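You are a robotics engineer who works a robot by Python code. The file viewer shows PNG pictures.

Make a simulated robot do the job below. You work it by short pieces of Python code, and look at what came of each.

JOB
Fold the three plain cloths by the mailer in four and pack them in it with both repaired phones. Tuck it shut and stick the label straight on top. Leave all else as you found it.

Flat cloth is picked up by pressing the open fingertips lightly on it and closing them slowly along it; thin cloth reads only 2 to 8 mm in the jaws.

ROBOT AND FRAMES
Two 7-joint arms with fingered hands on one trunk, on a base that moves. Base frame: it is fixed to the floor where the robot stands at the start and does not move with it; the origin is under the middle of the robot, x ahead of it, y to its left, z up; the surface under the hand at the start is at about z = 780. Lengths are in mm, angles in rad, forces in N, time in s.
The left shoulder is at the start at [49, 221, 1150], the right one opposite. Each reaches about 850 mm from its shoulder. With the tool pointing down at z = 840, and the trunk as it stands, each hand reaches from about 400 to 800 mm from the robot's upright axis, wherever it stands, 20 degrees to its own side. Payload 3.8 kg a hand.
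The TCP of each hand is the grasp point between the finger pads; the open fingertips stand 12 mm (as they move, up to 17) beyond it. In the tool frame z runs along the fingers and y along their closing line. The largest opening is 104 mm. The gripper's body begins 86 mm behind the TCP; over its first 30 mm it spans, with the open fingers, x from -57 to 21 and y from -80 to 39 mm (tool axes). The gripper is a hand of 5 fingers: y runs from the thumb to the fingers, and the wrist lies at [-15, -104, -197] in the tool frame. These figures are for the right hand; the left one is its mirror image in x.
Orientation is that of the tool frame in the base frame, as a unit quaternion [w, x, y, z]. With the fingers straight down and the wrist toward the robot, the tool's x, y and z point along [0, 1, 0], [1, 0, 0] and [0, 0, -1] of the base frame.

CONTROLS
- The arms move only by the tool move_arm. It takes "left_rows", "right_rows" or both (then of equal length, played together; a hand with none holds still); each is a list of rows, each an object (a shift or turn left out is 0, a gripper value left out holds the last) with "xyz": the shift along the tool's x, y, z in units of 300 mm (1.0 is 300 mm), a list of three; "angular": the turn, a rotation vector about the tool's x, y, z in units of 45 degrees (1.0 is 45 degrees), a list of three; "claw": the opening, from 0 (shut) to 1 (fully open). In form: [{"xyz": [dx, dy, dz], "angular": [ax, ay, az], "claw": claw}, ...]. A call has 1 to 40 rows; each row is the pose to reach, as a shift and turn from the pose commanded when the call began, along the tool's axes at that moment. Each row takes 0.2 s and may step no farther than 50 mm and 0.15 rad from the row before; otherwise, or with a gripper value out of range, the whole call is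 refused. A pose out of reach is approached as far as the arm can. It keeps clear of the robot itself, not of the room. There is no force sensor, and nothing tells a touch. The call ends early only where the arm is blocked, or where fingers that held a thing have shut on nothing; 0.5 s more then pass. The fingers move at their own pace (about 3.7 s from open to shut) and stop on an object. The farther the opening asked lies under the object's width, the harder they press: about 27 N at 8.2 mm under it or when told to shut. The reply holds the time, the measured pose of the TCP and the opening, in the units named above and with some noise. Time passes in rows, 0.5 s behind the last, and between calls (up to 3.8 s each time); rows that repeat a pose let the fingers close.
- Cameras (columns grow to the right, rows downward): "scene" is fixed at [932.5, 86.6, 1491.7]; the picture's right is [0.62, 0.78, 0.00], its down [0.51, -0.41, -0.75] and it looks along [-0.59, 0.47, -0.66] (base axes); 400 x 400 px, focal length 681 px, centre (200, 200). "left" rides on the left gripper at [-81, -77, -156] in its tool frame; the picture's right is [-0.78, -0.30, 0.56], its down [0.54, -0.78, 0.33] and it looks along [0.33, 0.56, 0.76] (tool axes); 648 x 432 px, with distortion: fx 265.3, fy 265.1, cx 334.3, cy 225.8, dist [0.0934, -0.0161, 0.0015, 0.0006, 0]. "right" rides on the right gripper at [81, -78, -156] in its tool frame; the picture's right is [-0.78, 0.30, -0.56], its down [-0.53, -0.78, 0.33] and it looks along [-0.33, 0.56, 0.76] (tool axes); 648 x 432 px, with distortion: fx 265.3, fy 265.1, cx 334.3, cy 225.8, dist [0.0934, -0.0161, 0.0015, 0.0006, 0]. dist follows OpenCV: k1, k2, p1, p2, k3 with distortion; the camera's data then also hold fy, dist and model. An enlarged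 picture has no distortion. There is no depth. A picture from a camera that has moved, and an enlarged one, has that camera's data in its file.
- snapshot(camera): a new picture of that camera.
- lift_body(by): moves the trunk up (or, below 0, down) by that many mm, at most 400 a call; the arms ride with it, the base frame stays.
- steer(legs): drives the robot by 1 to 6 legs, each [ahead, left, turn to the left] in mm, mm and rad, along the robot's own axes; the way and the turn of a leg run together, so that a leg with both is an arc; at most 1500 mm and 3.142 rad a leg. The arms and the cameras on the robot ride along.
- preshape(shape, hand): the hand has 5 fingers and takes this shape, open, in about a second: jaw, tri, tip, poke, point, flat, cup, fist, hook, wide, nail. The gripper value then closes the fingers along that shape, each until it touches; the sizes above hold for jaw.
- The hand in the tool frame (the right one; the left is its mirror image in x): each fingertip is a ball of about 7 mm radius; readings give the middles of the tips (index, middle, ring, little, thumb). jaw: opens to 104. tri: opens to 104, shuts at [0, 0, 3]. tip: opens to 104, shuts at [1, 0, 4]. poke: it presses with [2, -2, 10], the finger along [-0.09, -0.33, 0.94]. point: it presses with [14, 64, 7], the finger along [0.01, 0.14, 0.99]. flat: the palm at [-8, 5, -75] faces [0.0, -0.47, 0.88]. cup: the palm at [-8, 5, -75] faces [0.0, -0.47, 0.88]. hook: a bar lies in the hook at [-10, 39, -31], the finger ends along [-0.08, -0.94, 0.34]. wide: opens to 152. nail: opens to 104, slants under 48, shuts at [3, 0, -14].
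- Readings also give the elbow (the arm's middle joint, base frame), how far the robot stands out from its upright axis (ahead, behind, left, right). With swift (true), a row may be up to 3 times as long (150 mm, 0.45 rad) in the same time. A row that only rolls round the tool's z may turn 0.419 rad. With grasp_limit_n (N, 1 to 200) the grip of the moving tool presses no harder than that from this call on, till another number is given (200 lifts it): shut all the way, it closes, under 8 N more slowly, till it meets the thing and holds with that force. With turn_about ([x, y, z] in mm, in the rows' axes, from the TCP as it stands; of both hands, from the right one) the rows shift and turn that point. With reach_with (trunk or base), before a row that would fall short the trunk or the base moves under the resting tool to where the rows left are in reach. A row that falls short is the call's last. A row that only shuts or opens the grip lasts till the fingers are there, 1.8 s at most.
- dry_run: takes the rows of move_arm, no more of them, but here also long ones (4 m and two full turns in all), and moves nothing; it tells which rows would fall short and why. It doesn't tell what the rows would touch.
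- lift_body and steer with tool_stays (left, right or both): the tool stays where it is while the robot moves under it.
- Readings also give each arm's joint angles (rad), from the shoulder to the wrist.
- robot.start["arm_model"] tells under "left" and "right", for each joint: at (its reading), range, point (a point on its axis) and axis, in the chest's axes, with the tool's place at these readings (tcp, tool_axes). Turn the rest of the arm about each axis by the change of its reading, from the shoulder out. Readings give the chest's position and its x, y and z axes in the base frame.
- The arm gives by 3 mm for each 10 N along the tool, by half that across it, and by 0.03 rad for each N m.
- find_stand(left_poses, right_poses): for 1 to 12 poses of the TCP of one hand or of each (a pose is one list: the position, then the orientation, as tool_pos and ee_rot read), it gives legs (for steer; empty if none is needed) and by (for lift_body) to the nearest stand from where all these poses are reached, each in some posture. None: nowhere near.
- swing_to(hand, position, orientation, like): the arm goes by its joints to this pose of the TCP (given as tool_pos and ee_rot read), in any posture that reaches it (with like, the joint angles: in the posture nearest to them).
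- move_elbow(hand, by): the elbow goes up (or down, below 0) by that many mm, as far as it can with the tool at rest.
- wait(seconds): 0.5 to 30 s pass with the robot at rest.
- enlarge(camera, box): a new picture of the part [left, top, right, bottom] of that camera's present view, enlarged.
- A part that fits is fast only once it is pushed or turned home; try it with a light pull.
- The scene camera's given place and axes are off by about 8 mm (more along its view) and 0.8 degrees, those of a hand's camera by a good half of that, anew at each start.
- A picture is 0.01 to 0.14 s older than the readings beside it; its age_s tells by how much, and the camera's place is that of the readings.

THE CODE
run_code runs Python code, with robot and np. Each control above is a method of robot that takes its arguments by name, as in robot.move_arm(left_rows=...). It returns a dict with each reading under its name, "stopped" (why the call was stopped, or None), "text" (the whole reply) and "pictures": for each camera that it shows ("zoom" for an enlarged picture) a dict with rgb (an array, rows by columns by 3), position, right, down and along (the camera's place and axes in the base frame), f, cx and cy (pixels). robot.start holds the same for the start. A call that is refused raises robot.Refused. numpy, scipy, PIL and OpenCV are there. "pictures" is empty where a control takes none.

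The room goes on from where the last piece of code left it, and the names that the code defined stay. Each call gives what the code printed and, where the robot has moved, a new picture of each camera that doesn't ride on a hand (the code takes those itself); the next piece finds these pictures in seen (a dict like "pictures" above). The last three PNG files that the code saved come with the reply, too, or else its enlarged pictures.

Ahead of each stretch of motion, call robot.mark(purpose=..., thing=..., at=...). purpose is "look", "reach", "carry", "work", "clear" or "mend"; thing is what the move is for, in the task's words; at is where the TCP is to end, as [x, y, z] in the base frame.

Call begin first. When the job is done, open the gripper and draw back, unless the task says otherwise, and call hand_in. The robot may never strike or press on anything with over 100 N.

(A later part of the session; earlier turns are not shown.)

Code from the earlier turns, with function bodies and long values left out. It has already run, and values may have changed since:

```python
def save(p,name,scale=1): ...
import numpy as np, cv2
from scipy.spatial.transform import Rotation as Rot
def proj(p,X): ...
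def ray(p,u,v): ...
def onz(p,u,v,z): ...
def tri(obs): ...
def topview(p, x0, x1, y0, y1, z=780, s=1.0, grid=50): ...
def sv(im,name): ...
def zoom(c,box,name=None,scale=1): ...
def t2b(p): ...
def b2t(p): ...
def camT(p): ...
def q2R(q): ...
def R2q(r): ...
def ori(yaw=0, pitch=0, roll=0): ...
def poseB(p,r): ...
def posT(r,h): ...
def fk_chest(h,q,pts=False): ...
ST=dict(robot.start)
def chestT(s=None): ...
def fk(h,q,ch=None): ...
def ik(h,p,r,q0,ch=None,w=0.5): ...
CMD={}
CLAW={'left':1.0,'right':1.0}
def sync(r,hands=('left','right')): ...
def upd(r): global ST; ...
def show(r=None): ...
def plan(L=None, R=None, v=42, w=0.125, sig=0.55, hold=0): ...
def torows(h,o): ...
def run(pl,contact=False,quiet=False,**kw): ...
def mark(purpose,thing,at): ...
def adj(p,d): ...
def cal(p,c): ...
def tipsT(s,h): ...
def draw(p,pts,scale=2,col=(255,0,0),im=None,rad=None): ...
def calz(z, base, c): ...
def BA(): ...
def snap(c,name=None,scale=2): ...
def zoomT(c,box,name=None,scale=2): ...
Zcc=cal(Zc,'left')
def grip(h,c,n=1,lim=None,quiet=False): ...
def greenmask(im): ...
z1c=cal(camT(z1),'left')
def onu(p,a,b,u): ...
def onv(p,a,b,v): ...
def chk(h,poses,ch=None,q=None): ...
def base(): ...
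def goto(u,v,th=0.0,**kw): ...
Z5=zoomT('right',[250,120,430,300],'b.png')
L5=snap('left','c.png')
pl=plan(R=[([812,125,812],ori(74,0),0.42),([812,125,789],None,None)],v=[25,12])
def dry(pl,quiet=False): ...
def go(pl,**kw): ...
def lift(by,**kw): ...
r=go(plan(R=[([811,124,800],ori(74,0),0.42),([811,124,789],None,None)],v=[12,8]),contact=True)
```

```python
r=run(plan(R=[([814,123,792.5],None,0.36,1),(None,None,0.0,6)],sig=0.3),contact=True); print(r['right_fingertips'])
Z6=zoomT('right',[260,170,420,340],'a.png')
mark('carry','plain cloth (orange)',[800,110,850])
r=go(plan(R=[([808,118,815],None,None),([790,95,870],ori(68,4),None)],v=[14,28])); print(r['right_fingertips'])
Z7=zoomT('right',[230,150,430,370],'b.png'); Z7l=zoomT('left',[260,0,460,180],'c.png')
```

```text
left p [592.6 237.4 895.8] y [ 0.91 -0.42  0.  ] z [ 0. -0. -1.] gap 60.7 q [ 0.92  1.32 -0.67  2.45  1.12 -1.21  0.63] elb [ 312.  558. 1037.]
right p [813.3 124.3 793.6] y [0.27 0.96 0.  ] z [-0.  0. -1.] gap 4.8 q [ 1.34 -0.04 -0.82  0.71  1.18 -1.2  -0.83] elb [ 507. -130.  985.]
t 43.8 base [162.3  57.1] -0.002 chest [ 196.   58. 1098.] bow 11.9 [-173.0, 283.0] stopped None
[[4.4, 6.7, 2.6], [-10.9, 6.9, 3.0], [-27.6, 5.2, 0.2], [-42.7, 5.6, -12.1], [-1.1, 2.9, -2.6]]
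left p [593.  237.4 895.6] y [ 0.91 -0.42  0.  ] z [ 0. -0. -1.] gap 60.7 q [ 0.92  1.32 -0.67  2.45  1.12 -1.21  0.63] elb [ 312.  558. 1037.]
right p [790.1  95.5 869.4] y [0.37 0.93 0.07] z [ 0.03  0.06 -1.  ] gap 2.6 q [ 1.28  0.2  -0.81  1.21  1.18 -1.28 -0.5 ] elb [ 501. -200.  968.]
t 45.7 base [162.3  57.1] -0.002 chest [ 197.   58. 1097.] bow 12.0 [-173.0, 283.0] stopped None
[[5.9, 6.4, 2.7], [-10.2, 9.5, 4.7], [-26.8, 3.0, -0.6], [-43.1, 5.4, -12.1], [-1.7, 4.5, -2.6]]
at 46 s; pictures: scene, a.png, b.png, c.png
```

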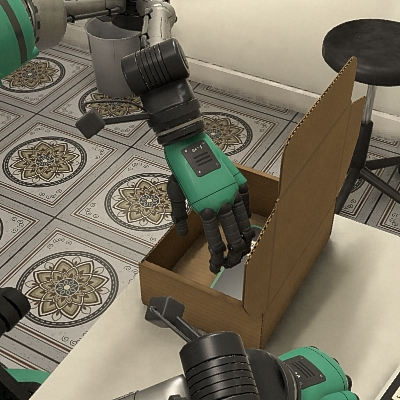

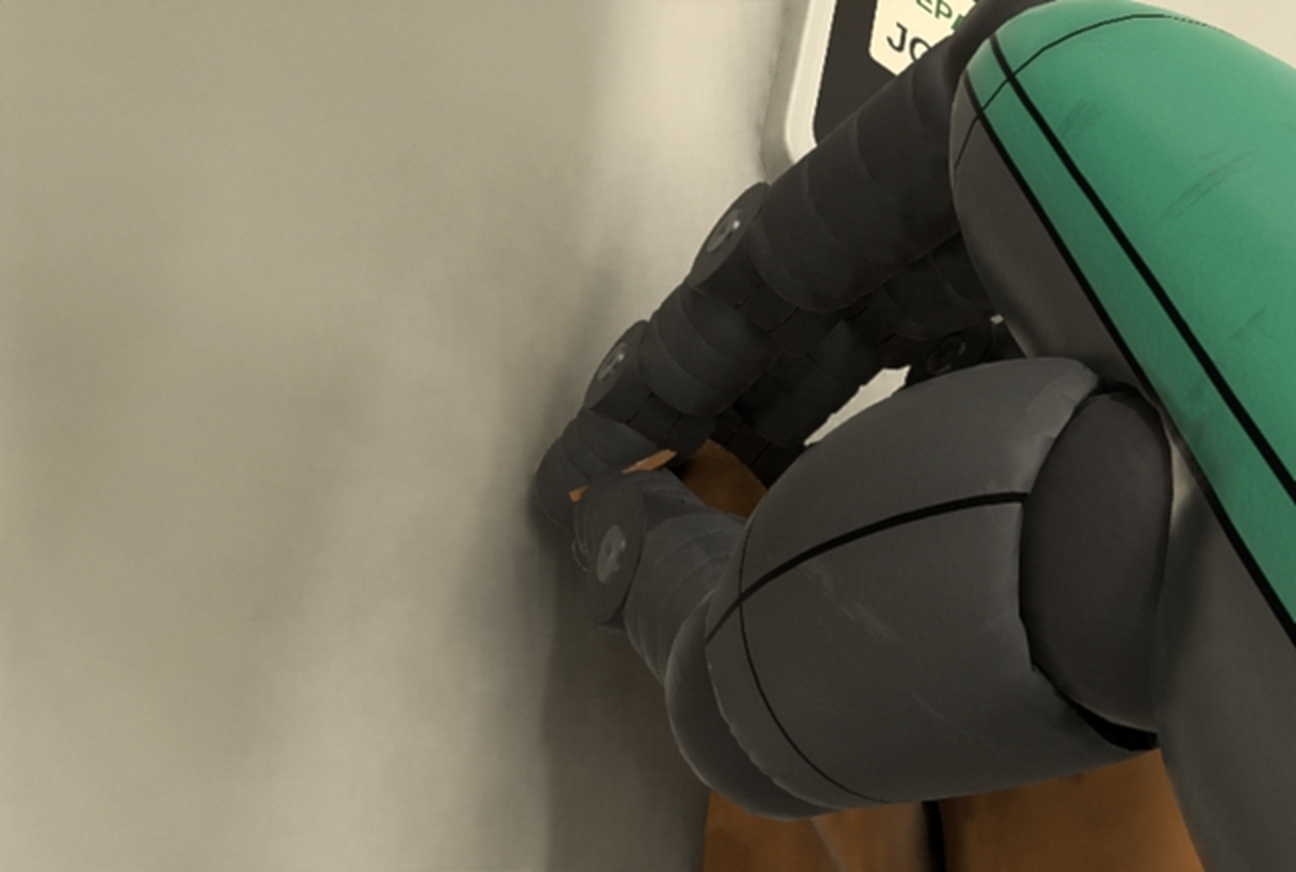

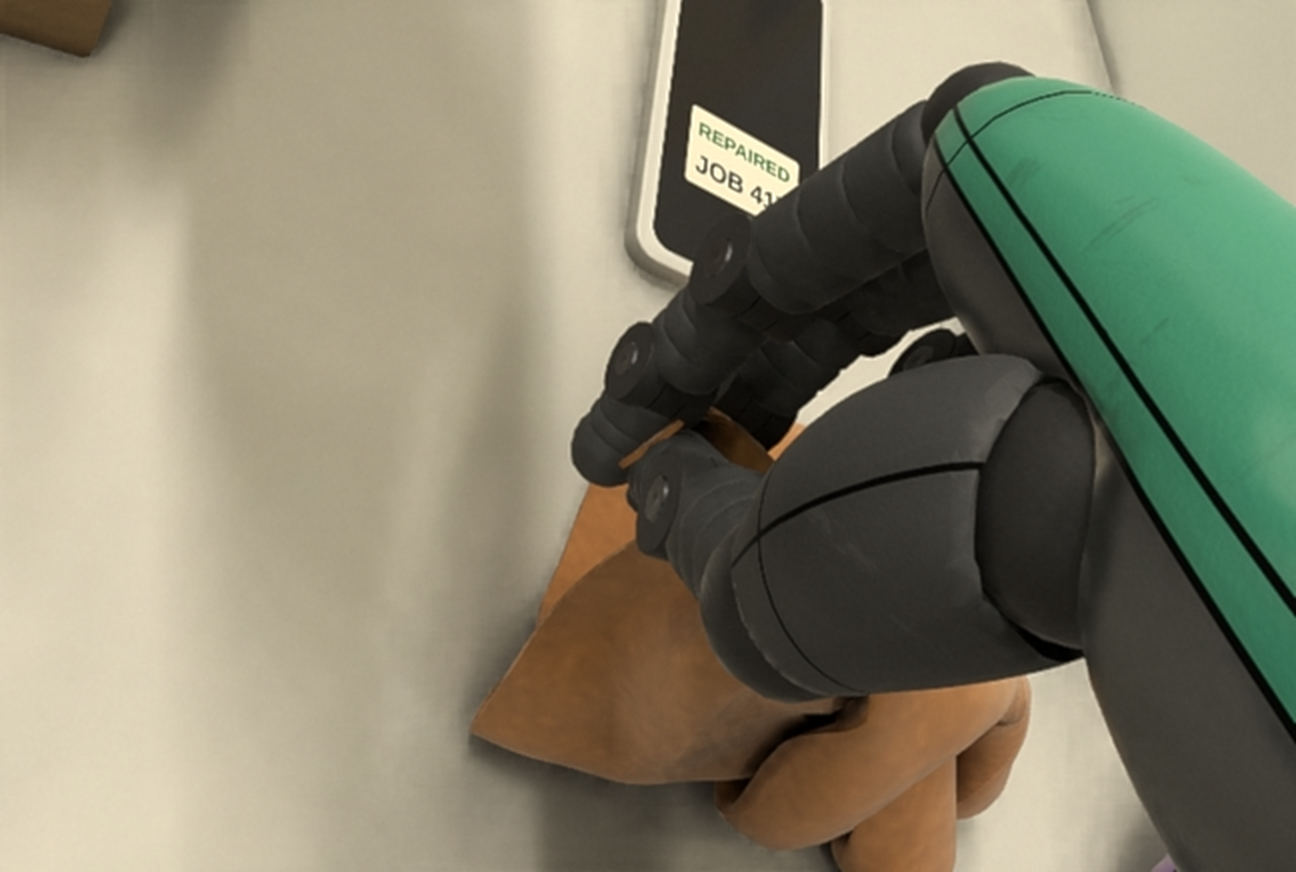

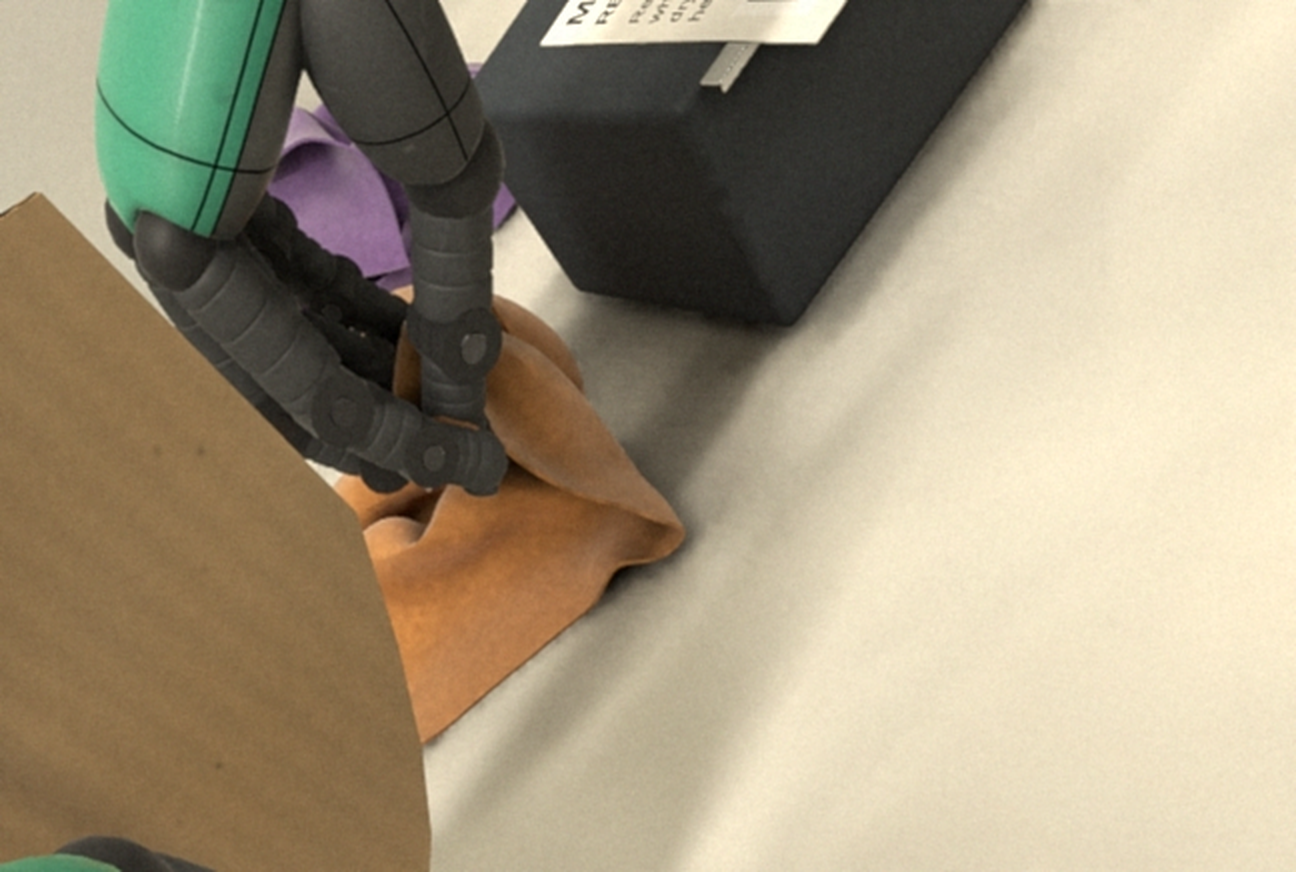

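```python
def chest_at(u,v,lift=0,th=0):
    bow=np.radians(7.9-lift*0.076); c=np.array([11-0.4*lift,0,1156+1.05*lift]); Rz=Rot.from_euler('z',th).as_matrix()
    return np.array([u,v,0])+Rz@c, Rz@Rot.from_euler('y',bow).as_matrix()
qn=np.array([0.5,0.6,-0.2,2.0,0.8,-1.5,0.3])
for lf in(0,60):
    c=chest_at(100,10,lf); print('lift',lf)
    chk('right',[([650,-40,1120],ori(30,40)),([650,-140,1060],ori(30,25)),([740,-140,930],ori(30,10)),([590,-140,795],ori(30,0)),([650,-130,790],ori(90,0)),([650,120,790],ori(90,0))],c,qn)
    chk('left',[([560,220,930],ori(-60,20)),([650,20,880],ori(0,0,-60)),([650,120,1060],ori(-30,25)),([740,120,930],ori(-30,10)),([590,120,795],ori(-30,0)),([620,330,800],ori(0,0))],c,qn)
```

```text
lift 0
right [ 650  -40 1120] err 0.0 0.0 q [ 0.79  0.38 -0.36  2.19  0.53 -1.22  0.26] elb [ 339. -310.  948.] wr [ 478. -156. 1204.]
right [ 650 -140 1060] err 0.0 0.0 q [ 0.71  0.55 -0.17  2.12  0.83 -1.36  0.09] elb [ 311. -361.  955.] wr [ 503. -242. 1195.]
right [ 740 -140  930] err 0.0 0.0 q [ 0.85  0.42 -0.38  1.57  0.75 -1.27 -0.11] elb [ 349. -320.  964.] wr [ 629. -221. 1106.]
right [ 590 -140  795] err 0.0 0.0 q [ 0.38  0.65 -0.46  1.98  0.65 -1.21  0.1 ] elb [ 235. -377.  924.] wr [ 507. -205.  992.]
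right [ 650 -130  790] err 0.0 0.0 q [ 0.86  0.44 -0.56  1.23  1.29 -1.49 -1.23] elb [ 348. -321.  964.] wr [ 665. -234.  987.]
right [650 120 790] err 0.0 0.0 q [ 1.04 -0.08 -0.77  0.89  1.07 -1.27 -1.  ] elb [ 391. -167.  988.] wr [665.  16. 987.]
left [560 220 930] err 0.0 0.0 q [ 0.26  0.52  0.19  2.05  1.36 -1.49 -0.72] elb [210. 382. 907.] wr [ 490.  371. 1080.]
left [650  20 880] err 0.0 0.0 q [ 0.31 -0.09 -0.03  1.78  0.76 -1.14  0.37] elb [231. 204. 870.] wr [546. 198. 966.]
left [ 650  120 1060] err 0.0 0.0 q [ 0.71  0.3  -0.17  2.12  0.63 -1.49  0.02] elb [327. 312. 931.] wr [ 503.  222. 1195.]
left [740 120 930] err 0.0 0.0 q [ 0.83  0.23 -0.3   1.57  0.57 -1.34 -0.15] elb [354. 290. 948.] wr [ 629.  202. 1106.]
left [590 120 795] err 0.0 0.0 q [ 0.34  0.4  -0.39  1.97  0.47 -1.33  0.01] elb [232. 333. 888.] wr [507. 185. 992.]
left [620 330 800] err 0.0 0.0 q [ 0.23  0.52  0.02  1.89  0.47 -1.3   0.15] elb [202. 377. 902.] wr [516. 345. 997.]
lift 60
right [ 650  -40 1120] err 0.0 0.0 q [ 0.56  0.39 -0.38  2.12  0.49 -1.02  0.19] elb [ 283. -313.  990.] wr [ 478. -156. 1204.]
right [ 650 -140 1060] err 0.0 0.0 q [ 0.52  0.58 -0.23  2.03  0.8  -1.15  0.03] elb [ 262. -366. 1008.] wr [ 503. -242. 1195.]
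right [ 740 -140  930] err 0.0 0.0 q [ 0.75  0.39 -0.43  1.39  0.75 -1.1  -0.2 ] elb [ 323. -310. 1023.] wr [ 629. -221. 1106.]
right [ 590 -140  795] err 0.0 0.0 q [ 0.31  0.57 -0.5   1.76  0.61 -1.05  0.  ] elb [ 215. -356.  977.] wr [ 507. -205.  992.]
right [ 650 -130  790] err 0.0 0.0 q [ 0.84  0.31 -0.58  0.89  1.25 -1.39 -1.44] elb [ 343. -286. 1033.] wr [ 665. -234.  987.]
right [650 120 790] err 2.4 0.012 q [ 1.15 -0.3  -0.76  0.19  1.23 -1.05 -1.39] elb [ 378. -105. 1109.] wr [660.  14. 988.]
left [560 220 930] err 0.0 0.0 q [ 0.16  0.5   0.11  1.89  1.33 -1.38 -0.89] elb [181. 374. 967.] wr [ 490.  371. 1080.]
left [650  20 880] err 0.0 0.0 q [ 0.28 -0.02 -0.07  1.53  0.9  -0.96  0.23] elb [218. 223. 938.] wr [546. 198. 966.]
left [ 650  120 1060] err 0.0 0.0 q [ 0.51  0.34 -0.21  2.03  0.62 -1.27 -0.03] elb [274. 324. 981.] wr [ 503.  222. 1195.]
left [740 120 930] err 0.0 0.0 q [ 0.72  0.23 -0.35  1.39  0.59 -1.15 -0.22] elb [ 326.  286. 1009.] wr [ 629.  202. 1106.]
left [590 120 795] err 0.0 0.0 q [ 0.28  0.38 -0.45  1.75  0.47 -1.12 -0.03] elb [213. 329. 954.] wr [507. 185. 992.]
left [620 330 800] err 0.0 0.0 q [ 0.19  0.53 -0.1   1.67  0.45 -1.09  0.15] elb [189. 375. 969.] wr [516. 345. 997.]
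at 46 s; pictures: none, as the robot has not moved
```

```python
mark('carry','plain cloth (orange)',[660,-30,1120])
lift(55)
pl=plan(R=[([750,80,985],ori(55,15),None),([722,20,1120],ori(35,35),None)],L=[([600,245,950],ori(-40,12),None),([610,262,945],ori(-60,28),0.55)],v=34)
r=go(pl,quiet=True)
r=goto(100,10)
a=snap('left','a.png'); b=snap('right','b.png')
```

```text
left p [593.8 237.8 949.9] y [ 0.91 -0.42  0.  ] z [ 0.   -0.01 -1.  ] gap 60.7 q [ 0.69  1.17 -0.51  2.38  1.06 -1.3   0.55] elb [ 305.  542. 1057.]
right p [790.6  95.8 923. ] y [0.37 0.93 0.07] z [ 0.02  0.07 -1.  ] gap 0.4 q [ 1.17  0.06 -0.61  1.06  1.02 -1.35 -0.64] elb [ 479. -163. 1022.]
t 47.6 base [162.3  57.1] -0.002 chest [ 177.   58. 1156.] bow 7.9 [-228.0, 228.0] stopped None
left p [541.1 214.5 945.9] y [ 0.44 -0.77  0.47] z [ 0.24 -0.4  -0.88] gap 57.4 q [ 0.44  1.6  -0.57  2.12  2.54 -0.51 -1.26] elb [ 177.  524. 1151.]
right p [ 653.5  -27.2 1122.4] y [0.67 0.47 0.57] z [ 0.47  0.33 -0.82] gap 0.4 q [ 0.9   0.39 -0.39  2.09  0.68 -1.27  0.22] elb [ 359. -309.  972.]
t 52.5 base [100.8  10.9] 0.001 chest [ 109.   10. 1156.] bow 7.8 [-229.0, 228.0] stopped None
at 54 s; pictures: scene, a.png, b.png
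```

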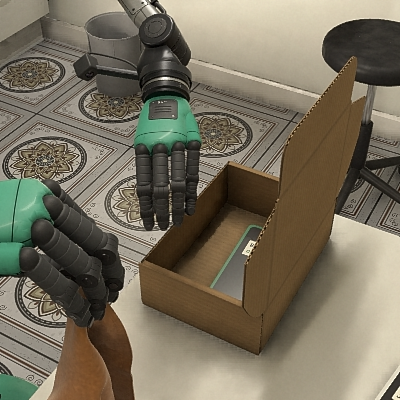

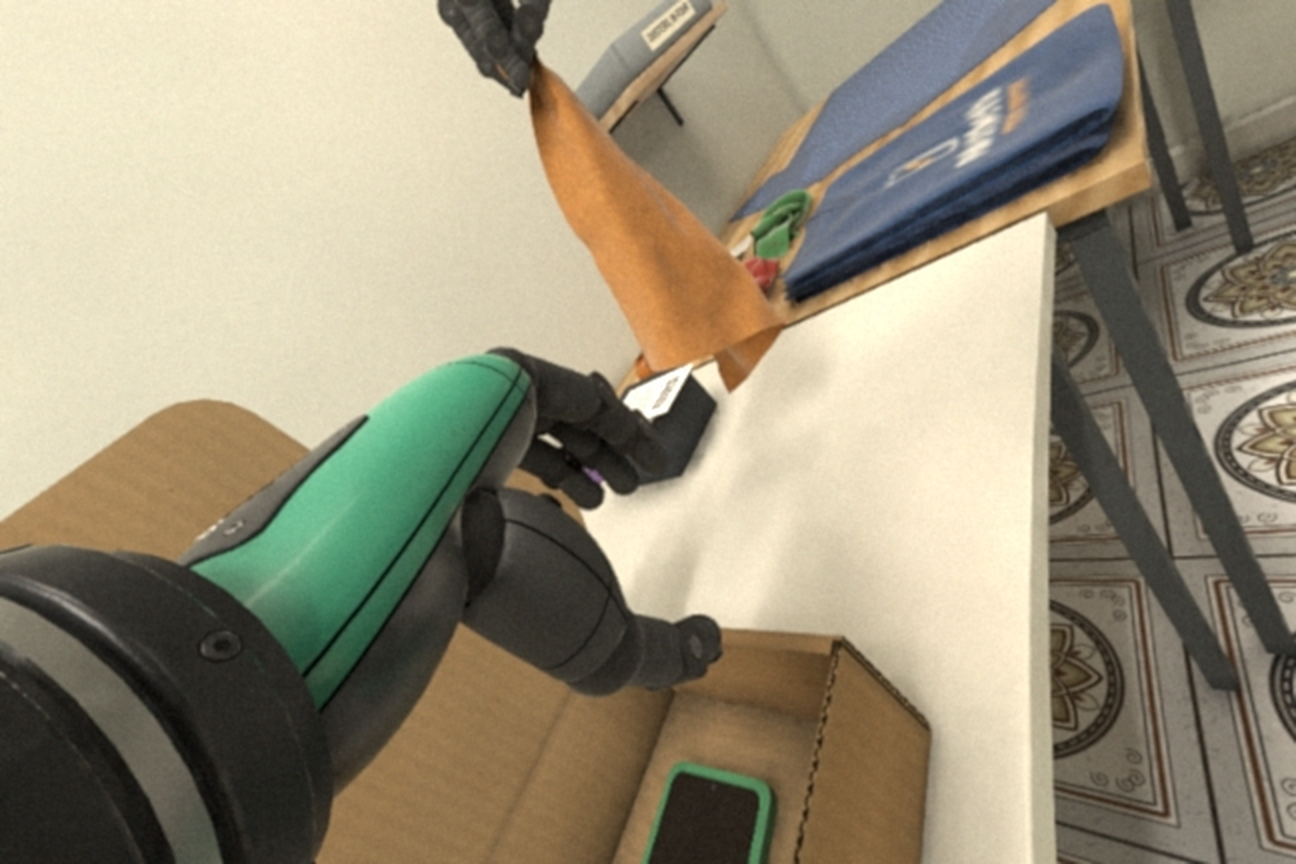

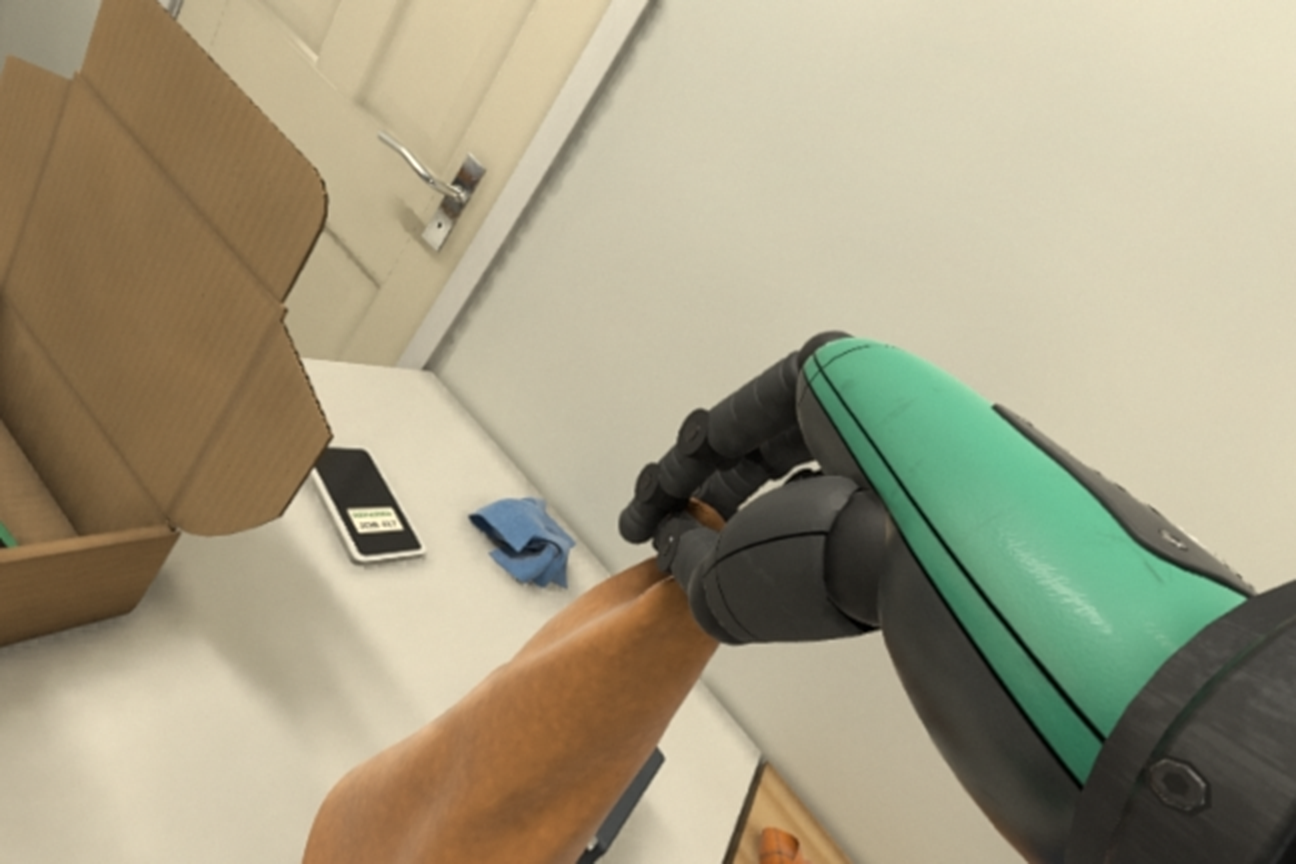

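```python
def upright(p,target,W=800,H=900,span=450):
    # virtual level camera at the same place, looking at target; span = mm over the picture's height at the target
    d=np.asarray(target,float)-p['position']; D=np.linalg.norm(d); al=d/D
    rt=np.cross(al,[0,0,1]); rt/=np.linalg.norm(rt); dn=np.cross(al,rt); f=H*D/span
    x,y=np.meshgrid((np.arange(W)-W/2)/f,(np.arange(H)-H/2)/f)
    X=p['position']+100*(al+x[...,None]*rt+y[...,None]*dn)
    uv=np.nan_to_num(proj(p,X),nan=-100).astype(np.float32)
    return {'rgb':cv2.remap(p['rgb'],uv[...,0],uv[...,1],cv2.INTER_CUBIC),'position':p['position'],'right':rt,'down':dn,'along':al,'f':f,'cx':W/2,'cy':H/2}
def look(c,target,span=400,name=None,W=900,H=900):
    p=snap(c); v=upright(p,target,W,H,span)
    cs=np.array([p['position']+100*ray(v,a,b) for a in(0,W/2,W) for b in (0,H/2,H)]); uv=proj(p,cs); uv=uv[np.isfinite(uv[:,0])]
    h,w=p['rgb'].shape[:2]
    box=[max(0,uv[:,0].min()),max(0,uv[:,1].min()),min(w,uv[:,0].max()),min(h,uv[:,1].max())]
    if box[2]-box[0]>20 and box[3]-box[1]>20:
        z=zoomT(c,[int(x) for x in box]); v2=upright(z,target,W,H,span)
        m=cv2.erode((v2['rgb'].sum(2)>0).astype(np.uint8),np.ones((7,7),np.uint8))>0
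        v['rgb'][m]=v2['rgb'][m]
    if name: save(v,name)
    return v
U1=look('left',[655,-27,980],380,'a.png')
U2=look('right',[655,-27,980],380,'b.png')
U3=look('scene',[655,-27,1040],300,'c.png')
```

```text
at 58 s; pictures: a.png, b.png, c.png
```

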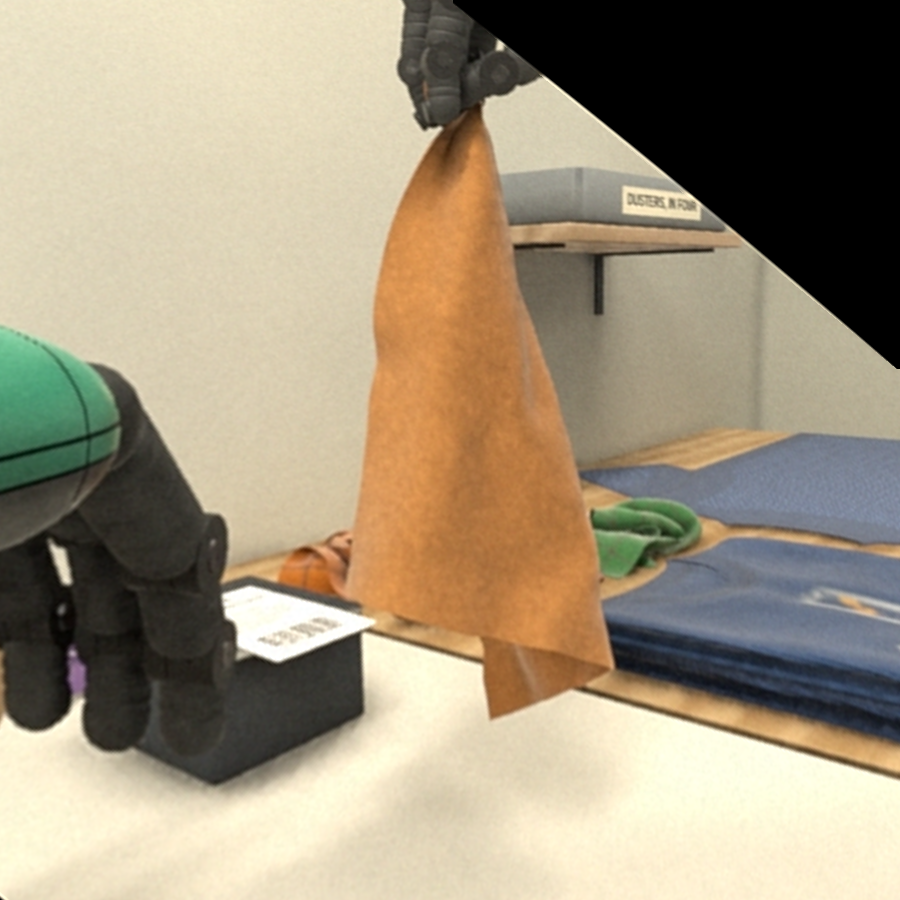

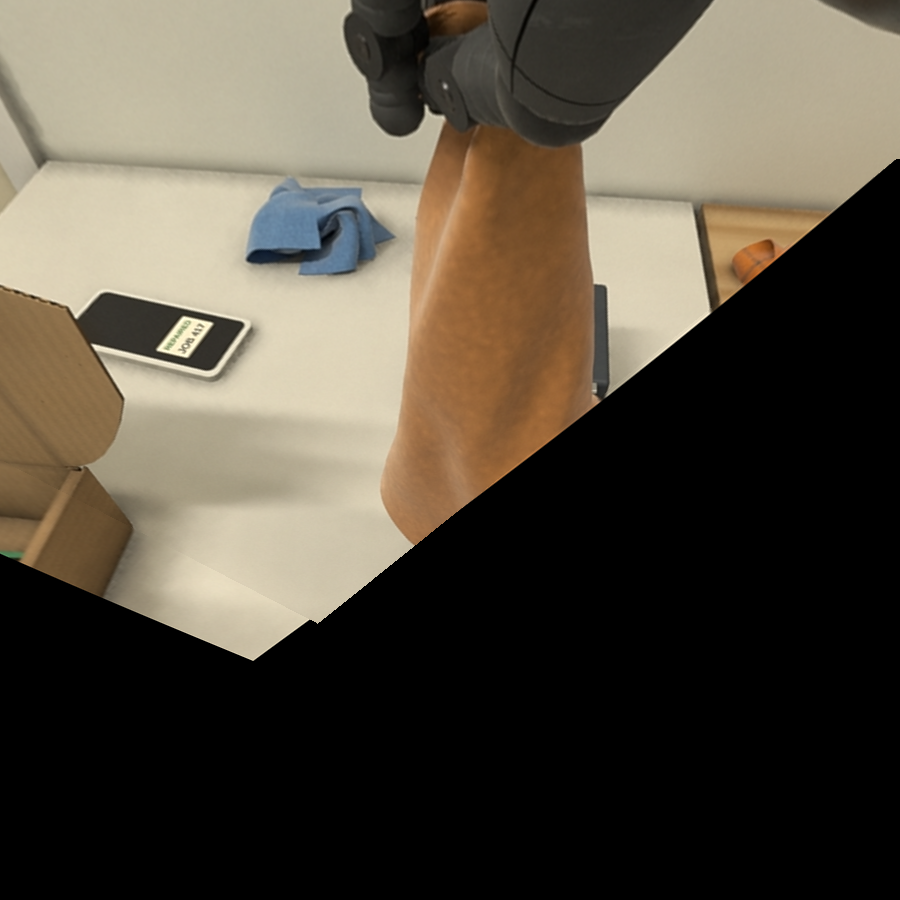

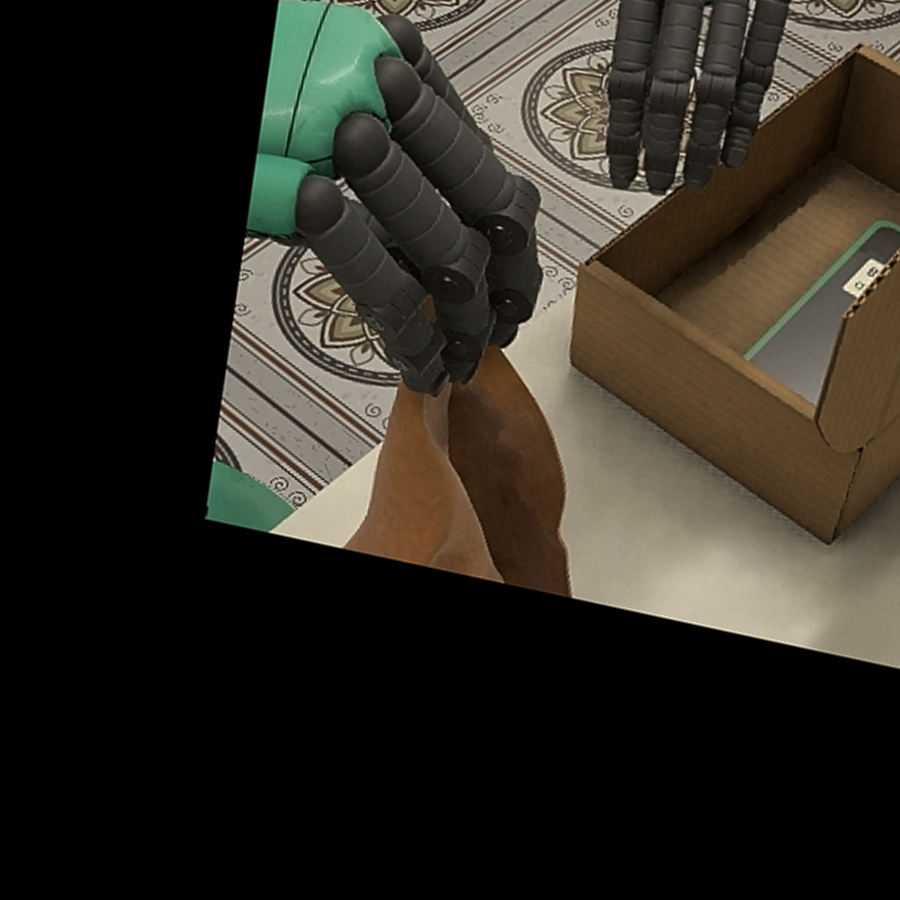

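```python
oL=ori(-12,0,-50); print(oL.as_matrix().T)
pl=plan(R=[([640,-55,1110],ori(72,18),None)],L=[([640,105,965],oL,0.5)],w=0.10,v=30)
mark('reach','plain cloth (orange), second corner',[640,105,965])
r=go(pl)
U1=look('left',[650,-30,940],330,'a.png')
U2=look('right',[650,-30,940],330,'b.png')
```

```text
[[ 0.13  0.63 -0.77]
 [ 0.98 -0.21 -0.  ]
 [-0.16 -0.75 -0.64]]
right off by [ 1.7  1.5 -1.2] 0.004
left p [641.8 106.4 964.2] y [ 0.98 -0.21 -0.  ] z [-0.16 -0.75 -0.64] gap 51.8 q [ 0.96  0.98 -0.85  1.8   1.64 -0.77  0.59] elb [ 297.  462. 1041.]
right p [ 641.7  -53.5 1108.8] y [0.29 0.91 0.31] z [ 0.09  0.29 -0.95] gap 0.4 q [ 1.16  0.4  -0.37  1.62  1.4  -1.59 -0.45] elb [ 398. -314. 1033.]
t 60.8 base [101.1  11.2] 0.001 chest [ 111.   12. 1156.] bow 7.9 [-229.0, 228.0] stopped None
at 61 s; pictures: scene, a.png, b.png
```

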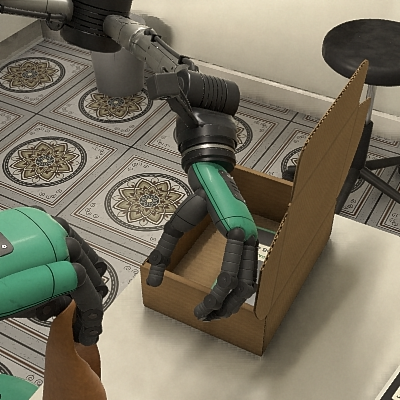

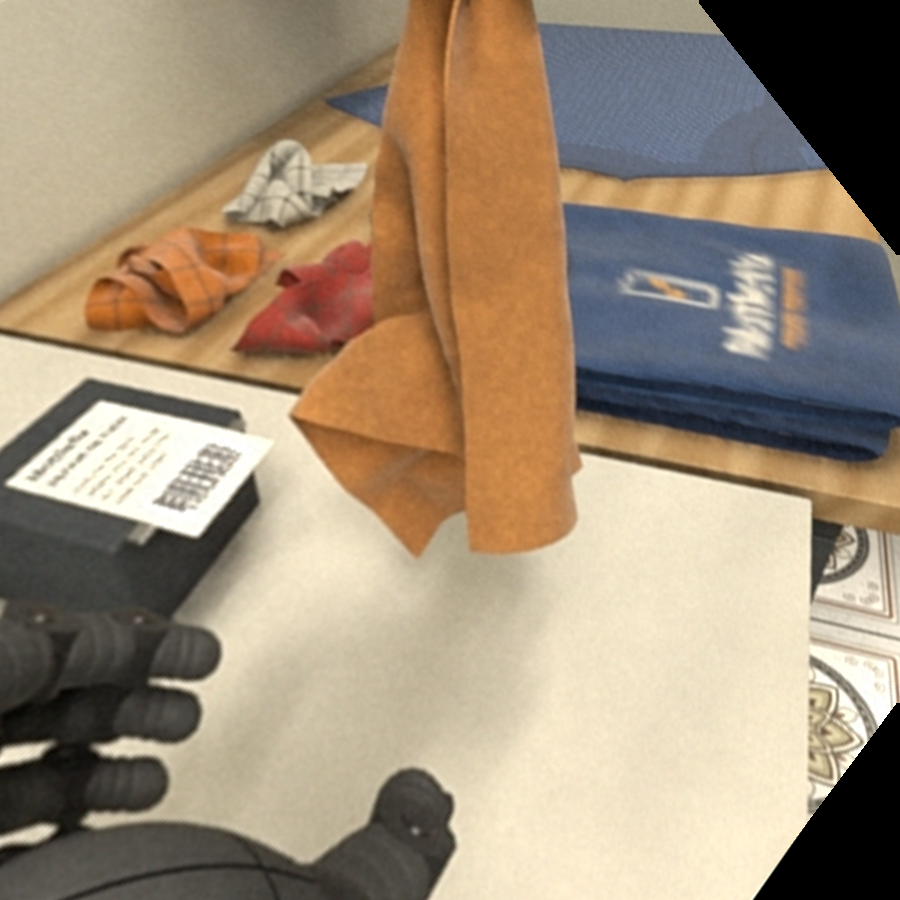

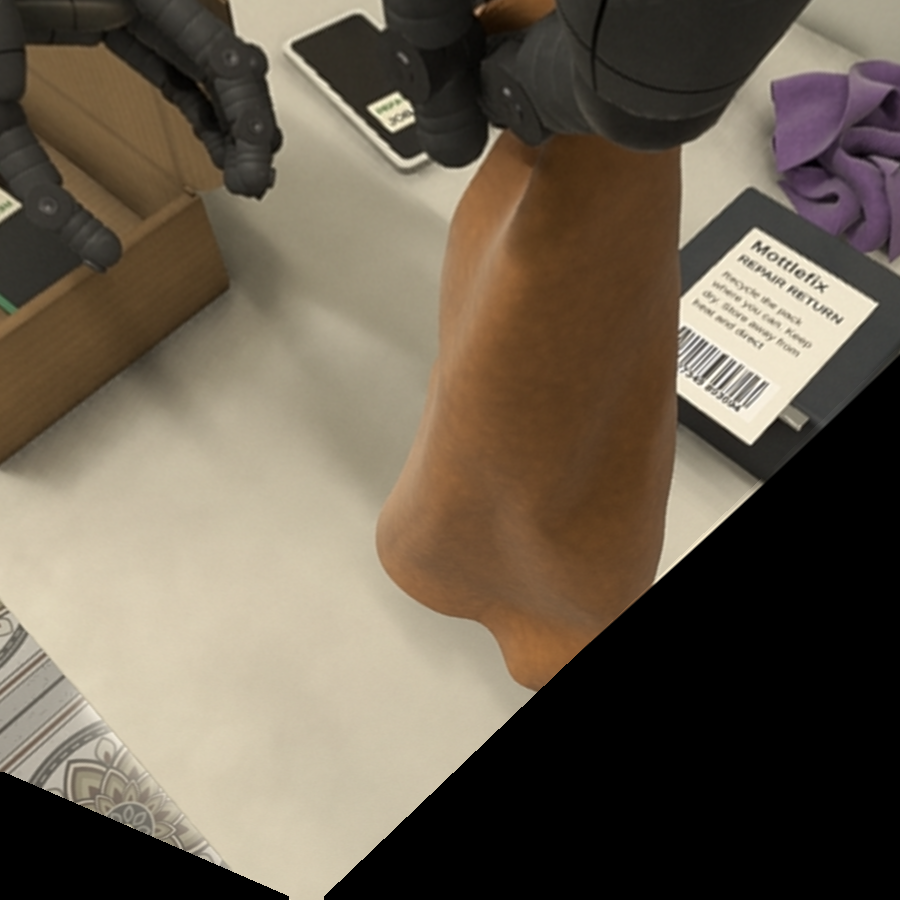

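```python
def moved(p,p0,p1,yaw):
    Rz=Rot.from_euler('z',yaw,degrees=True); q=dict(p); q['position']=np.asarray(p1)+Rz.apply(p['position']-np.asarray(p0))
    for k in('right','down','along'): q[k]=Rz.apply(p[k])
    return q
U1=look('left',[650,-30,940],330,'a.png')
for yw in(30,37,44):
    am=moved(a,[653.5,-27.2,1122.4],[641.7,-53.5,1108.8],yw)
    print(yw,'B',tri([(am,651/2,368/2),(U1,469,552)]),'C',tri([(am,730/2,391/2),(U1,417,556)]))
print(U1['position'],U2['position'])
print('fold',tri([(U1,577,520),(U2,378,545)]))
SZ2=zoomT('scene',[130,50,380,370],'b.png')
```

```text
30 B (array([631.38,   8.52, 923.52]), array([5.15, 5.15])) C (array([672.76, -44.69, 846.88]), array([9.86, 9.86]))
37 B (array([631.58,   6.12, 921.17]), array([4.98, 4.98])) C (array([670.64, -41.63, 848.45]), array([11.27, 11.27]))
44 B (array([631.61,   4.43, 919.18]), array([5.15, 5.15])) C (array([668.49, -39.  , 849.81]), array([12.63, 12.63]))
[ 576.26  190.01 1131.17] [ 533.79 -138.75 1229.83]
fold (array([605.42, -30.52, 920.47]), array([4.81, 4.81]))
at 61 s; pictures: a.png, b.png
```

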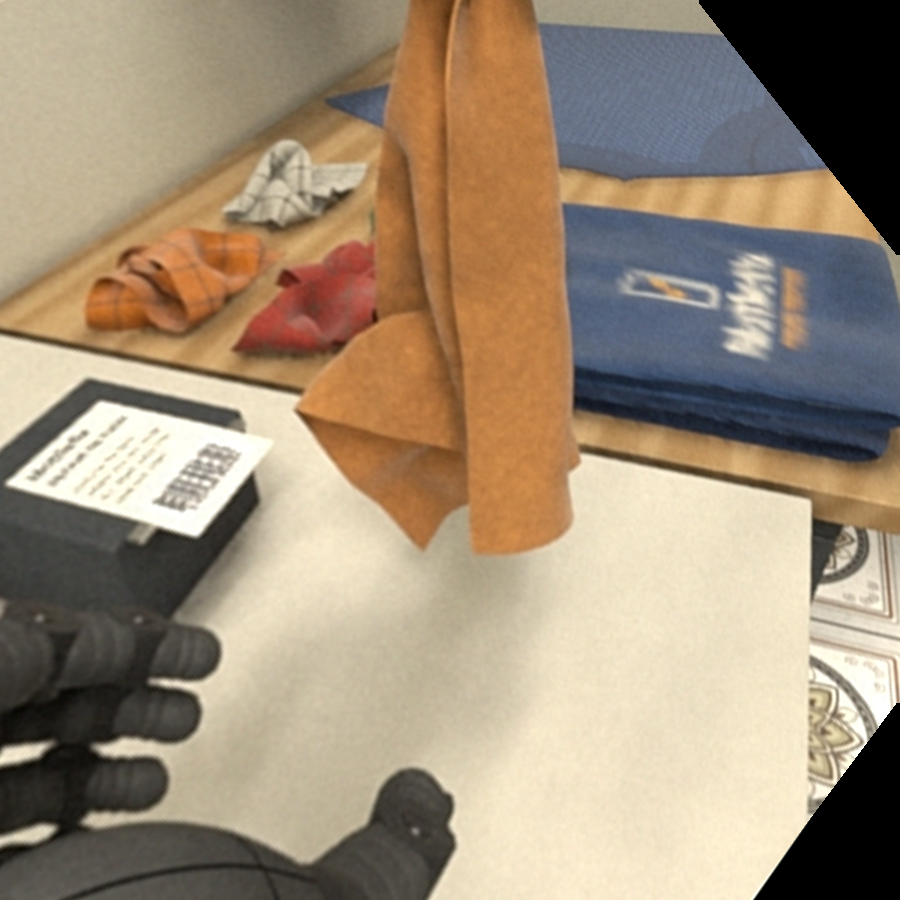

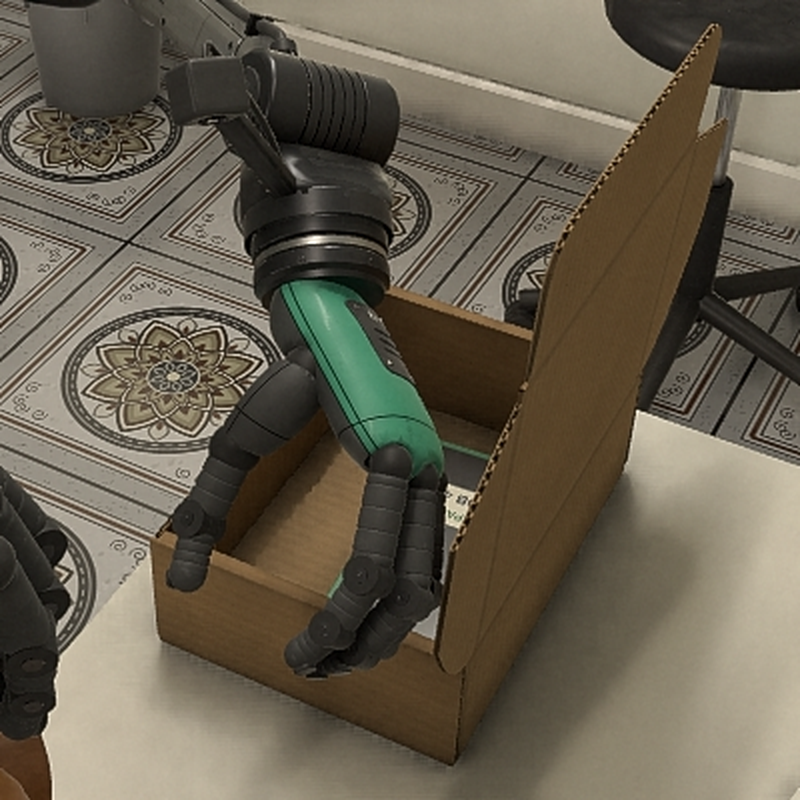

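```python
def hand_spheres(h,claw):
    g=52*claw; S=[]
    for x,dz in((6,0),(-11,0),(-28,-4),(-44,-16)):
        S+=[(x,g+7,3+dz,8),(x,20+0.78*g,-18+dz,10),(x,33+0.52*g,-40+dz,11),(x*1.05+1,28,-74+dz/2,14)]
    S+=[(0,-g-8,3,9),(0,-16-0.8*g,-22,12),(0,-28-0.35*g,-55,17),(0,-35,-85,20),(0,0,-98,22),(-35,0,-98,22),(0,-28,-115,22),(-35,-28,-115,22),(-15,-58,-138,42),(-15,-104,-197,56),(86,-86,-168,28),(45,-85,-160,14)]
    S=np.array(S,float)
    if h=='left': S[:,0]*=-1
    return S
OB={'lid':([700,215,860],[722,450,1100]),'flapR':([698,146,865],[718,215,1000]),'flapL':([700,450,865],[722,520,1000]),
    'wallR':([527,207,780],[702,217,860]),'wallL':([530,440,780],[705,451,860]),'wallF':([526,207,780],[535,451,860]),'wallB':([698,207,780],[706,451,860]),
    'printer':([808,-128,780],[917,-5,857]),'label':([777,-106,852],[810,-27,858]),'wall':([1168,-900,0],[1300,900,2000]),'shirts':([490,-650,700],[850,-255,810])}
def boxd(c,b): lo,hi=np.array(b[0]),np.array(b[1]); return np.linalg.norm(np.maximum(np.maximum(lo-c,c-hi),0),axis=-1)
def world_spheres(h,p,o,c,q=None,ch=None):
    S=hand_spheres(h,c); C=p+o.apply(S[:,:3]); Rr=S[:,3]
    if q is not None:
        J=fk(h,q,ch)[2]; ts=np.linspace(0,1,8)[:,None]
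        C=np.r_[C,J[3]*(1-ts)+J[5]*ts]; Rr=np.r_[Rr,[62,55,42,38,36,36,40,45]]
    return C,Rr
def clear(pl,ch=None,thr=15,skip=()):
    n=len(list(pl.values())[0]); best={}; q={h:np.array(ST[h+'_joint angles']) for h in('left','right')}
    for i in range(n):
        W={}
        for h in('left','right'):
            p,o,c=pl[h][i] if h in pl else (CMD[h][0],CMD[h][1],CLAW[h])
            if h in pl and (i%2==1 or i==n-1): q[h]=ik(h,p,o,q[h],ch)[0]
            W[h]=world_spheres(h,p,o,c,q[h],ch)
            if h not in pl: continue
            for k,b in OB.items():
                if k in skip: continue
                d=boxd(W[h][0],b)-W[h][1]; j=d.argmin()
                if d[j]<best.get((h,k),(1e9,))[0]: best[(h,k)]=(round(float(d[j])),i,int(j))
        D=np.linalg.norm(W['left'][0][:,None]-W['right'][0][None],axis=2)-W['left'][1][:,None]-W['right'][1][None]
        if D.min()<best.get('hands',(1e9,))[0]: best['hands']=(round(float(D.min())),i,tuple(int(x) for x in np.unravel_index(D.argmin(),D.shape)))
    bad={k:v for k,v in best.items() if v[0]<thr}
    print('clearance (mm,row,sphere):',bad if bad else 'ok'); return bad
oL=ori(-25,0,-50); G=np.array([622,0,931.]); pre=G-50*oL.as_matrix()[:,2]
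pl=plan(L=[([630,70,965],ori(-14,0,-50),0.45),(pre,oL,0.4)],v=22)
print(pre); clear(pl)
mark('reach','plain cloth (orange), second corner',pre)
r=go(pl)
U1b=look('left',[628,0,930],180,'a.png')
U2b=look('right',[628,0,930],220,'b.png')
```

```text
[638.19  34.71 963.14]
clearance (mm,row,sphere): {('left', 'flapR'): (-11, 0, 14)}
left p [638.4  34.9 963.8] y [ 0.91 -0.42 -0.  ] z [-0.32 -0.7  -0.64] gap 41.8 q [ 1.06  0.74 -0.91  1.64  1.71 -0.9   0.41] elb [ 346.  412. 1026.]
right p [ 641.7  -53.5 1109. ] y [0.29 0.91 0.3 ] z [ 0.09  0.29 -0.95] gap 0.4 q [ 1.16  0.4  -0.37  1.62  1.4  -1.59 -0.45] elb [ 398. -314. 1034.]
t 62.9 base [101.1  11.2] 0.001 chest [ 110.   12. 1156.] bow 7.8 [-229.0, 228.0] stopped None
at 63 s; pictures: scene, a.png, b.png
```

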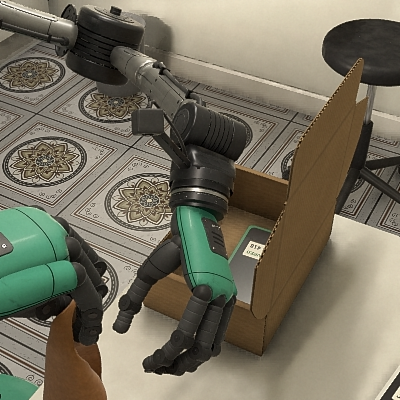

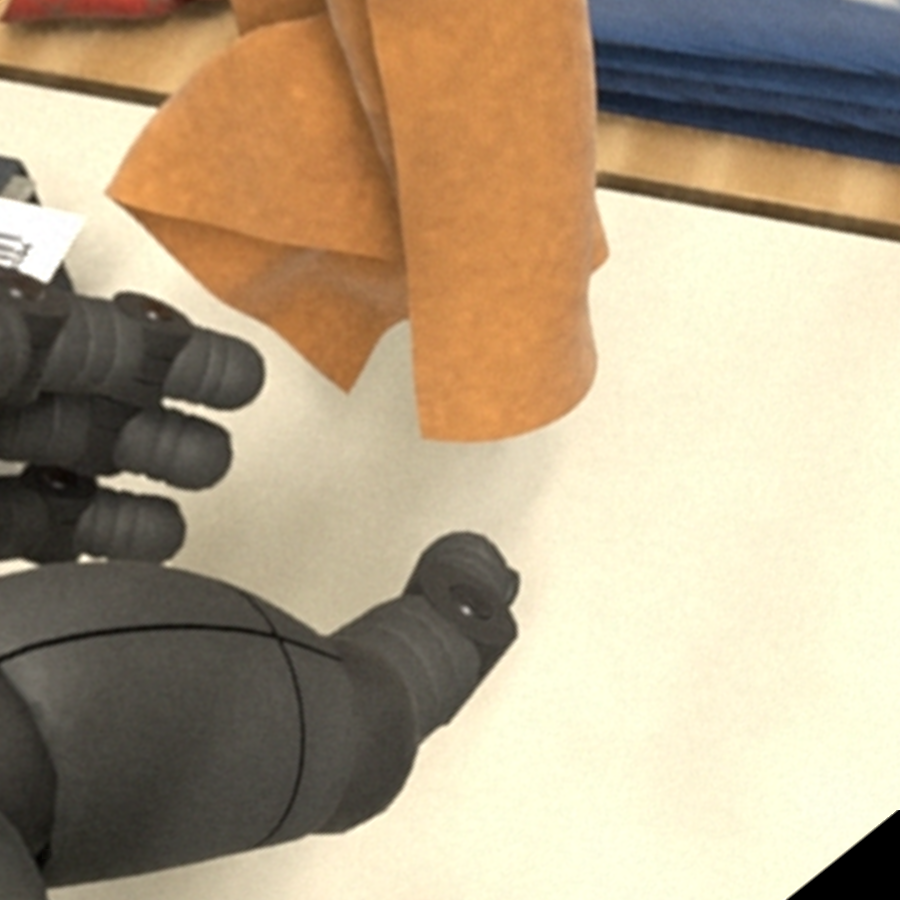

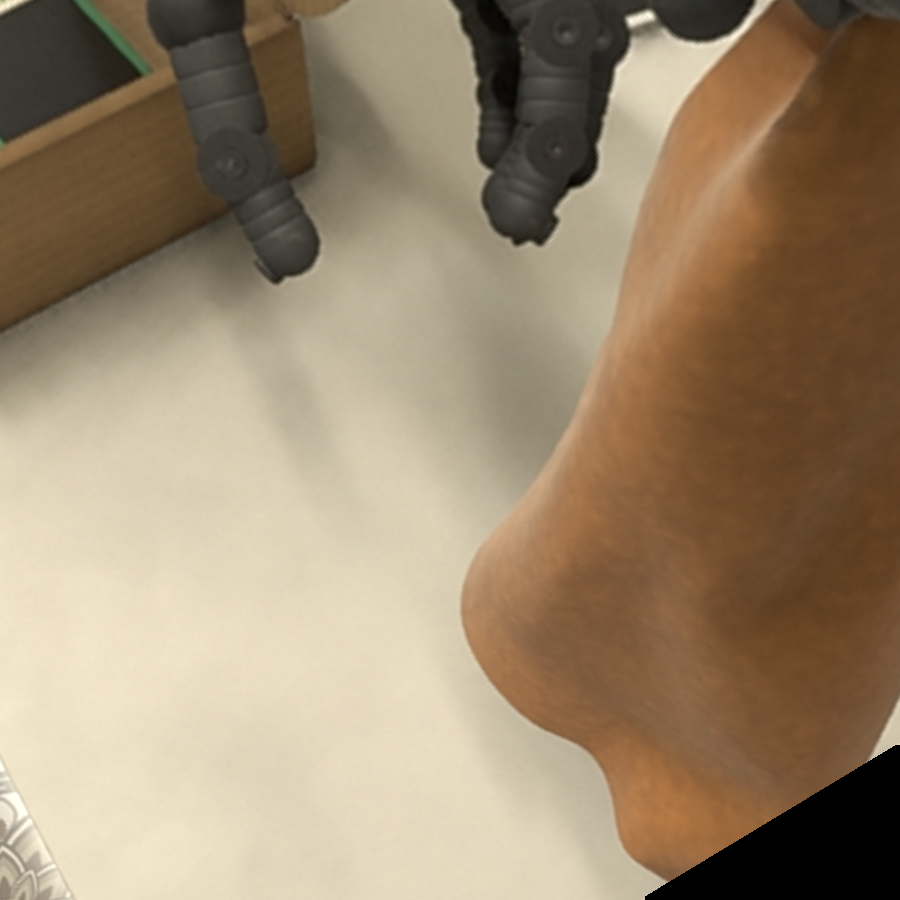

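```python
print('B',tri([(U1,473,553),(U1b,421,437)]))
print('C',tri([(U1,426,551),(U1b,349,393)]))
print('D',tri([(U1,296,411),(U1b,106,192)]))
print('fold',tri([(U1,572,520),(U1b,597,365)]))
for z in(890,900,910,920,930):
    X=onz(U1b,421,437,z); print(z,X,proj(U2b,X),proj(U1,X))
print(U1b['position'],U1['position'])
```

```text
B (array([641.13, -28.11, 890.48]), array([1.41, 1.41]))
C (array([682.21, -84.11, 821.9 ]), array([0.96, 0.96]))
D (array([735.14, -66.14, 912.26]), array([0.59, 0.59]))
fold (array([605.97, -61.38, 888.87]), array([0.34, 0.34]))
890 [642.61 -28.13 890.  ] [555.64 573.64] [465.98 552.63]
900 [640.57 -21.49 900.  ] [536.67 542.46] [466.11 547.88]
910 [638.53 -14.86 910.  ] [516.99 510.13] [466.26 542.77]
920 [636.49  -8.22 920.  ] [496.58 476.58] [466.41 537.25]
930 [634.45  -1.58 930.  ] [475.39 441.74] [466.58 531.28]
[ 593.6   131.46 1130.46] [ 576.26  190.01 1131.17]
at 63 s; pictures: none, as the robot has not moved
```

```python
oL=ori(-47,0,-48); G=np.array([597,-81,901.]); pre=G-45*oL.as_matrix()[:,2]
pR0=CMD['right'][0].copy()
pl=plan(L=[(pre,oL,0.4)],R=[([615,-100,1109],ori(88,18),None)],v=16,sig=0.9)
print(pre); bad=clear(pl)
if not bad:
    mark('reach','plain cloth (orange), second corner',pre)
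    r=go(pl)
    U1c=look('left',[605,-78,900],150,'a.png')
    U2c=look('right',[605,-78,900],200,'b.png')
```

```text
[621.46 -58.19 931.11]
clearance (mm,row,sphere): {('left', 'flapR'): (9, 8, 25)}
at 63 s; pictures: none, as the robot has not moved
```

```python
mark('reach','plain cloth (orange), second corner',pre)
r=go(pl)
U1c=look('left',[605,-78,900],150,'a.png')
U2c=look('right',[605,-78,900],200,'b.png')
```

```text
left p [622.4 -57.9 930.5] y [ 0.68 -0.73 -0.  ] z [-0.54 -0.51 -0.67] gap 41.8 q [ 1.15  0.37 -0.97  1.26  1.79 -1.13  0.04] elb [ 398.  314. 1017.]
right p [ 616.1  -99.9 1108.4] y [0.04 0.95 0.31] z [ 0.01  0.31 -0.95] gap 0.4 q [ 1.18  0.44 -0.3   1.51  1.62 -1.78 -0.69] elb [ 394. -326. 1039.]
t 65.5 base [101.1  11.2] 0.001 chest [ 111.   12. 1156.] bow 7.8 [-229.0, 228.0] stopped None
at 66 s; pictures: scene, a.png, b.png
```

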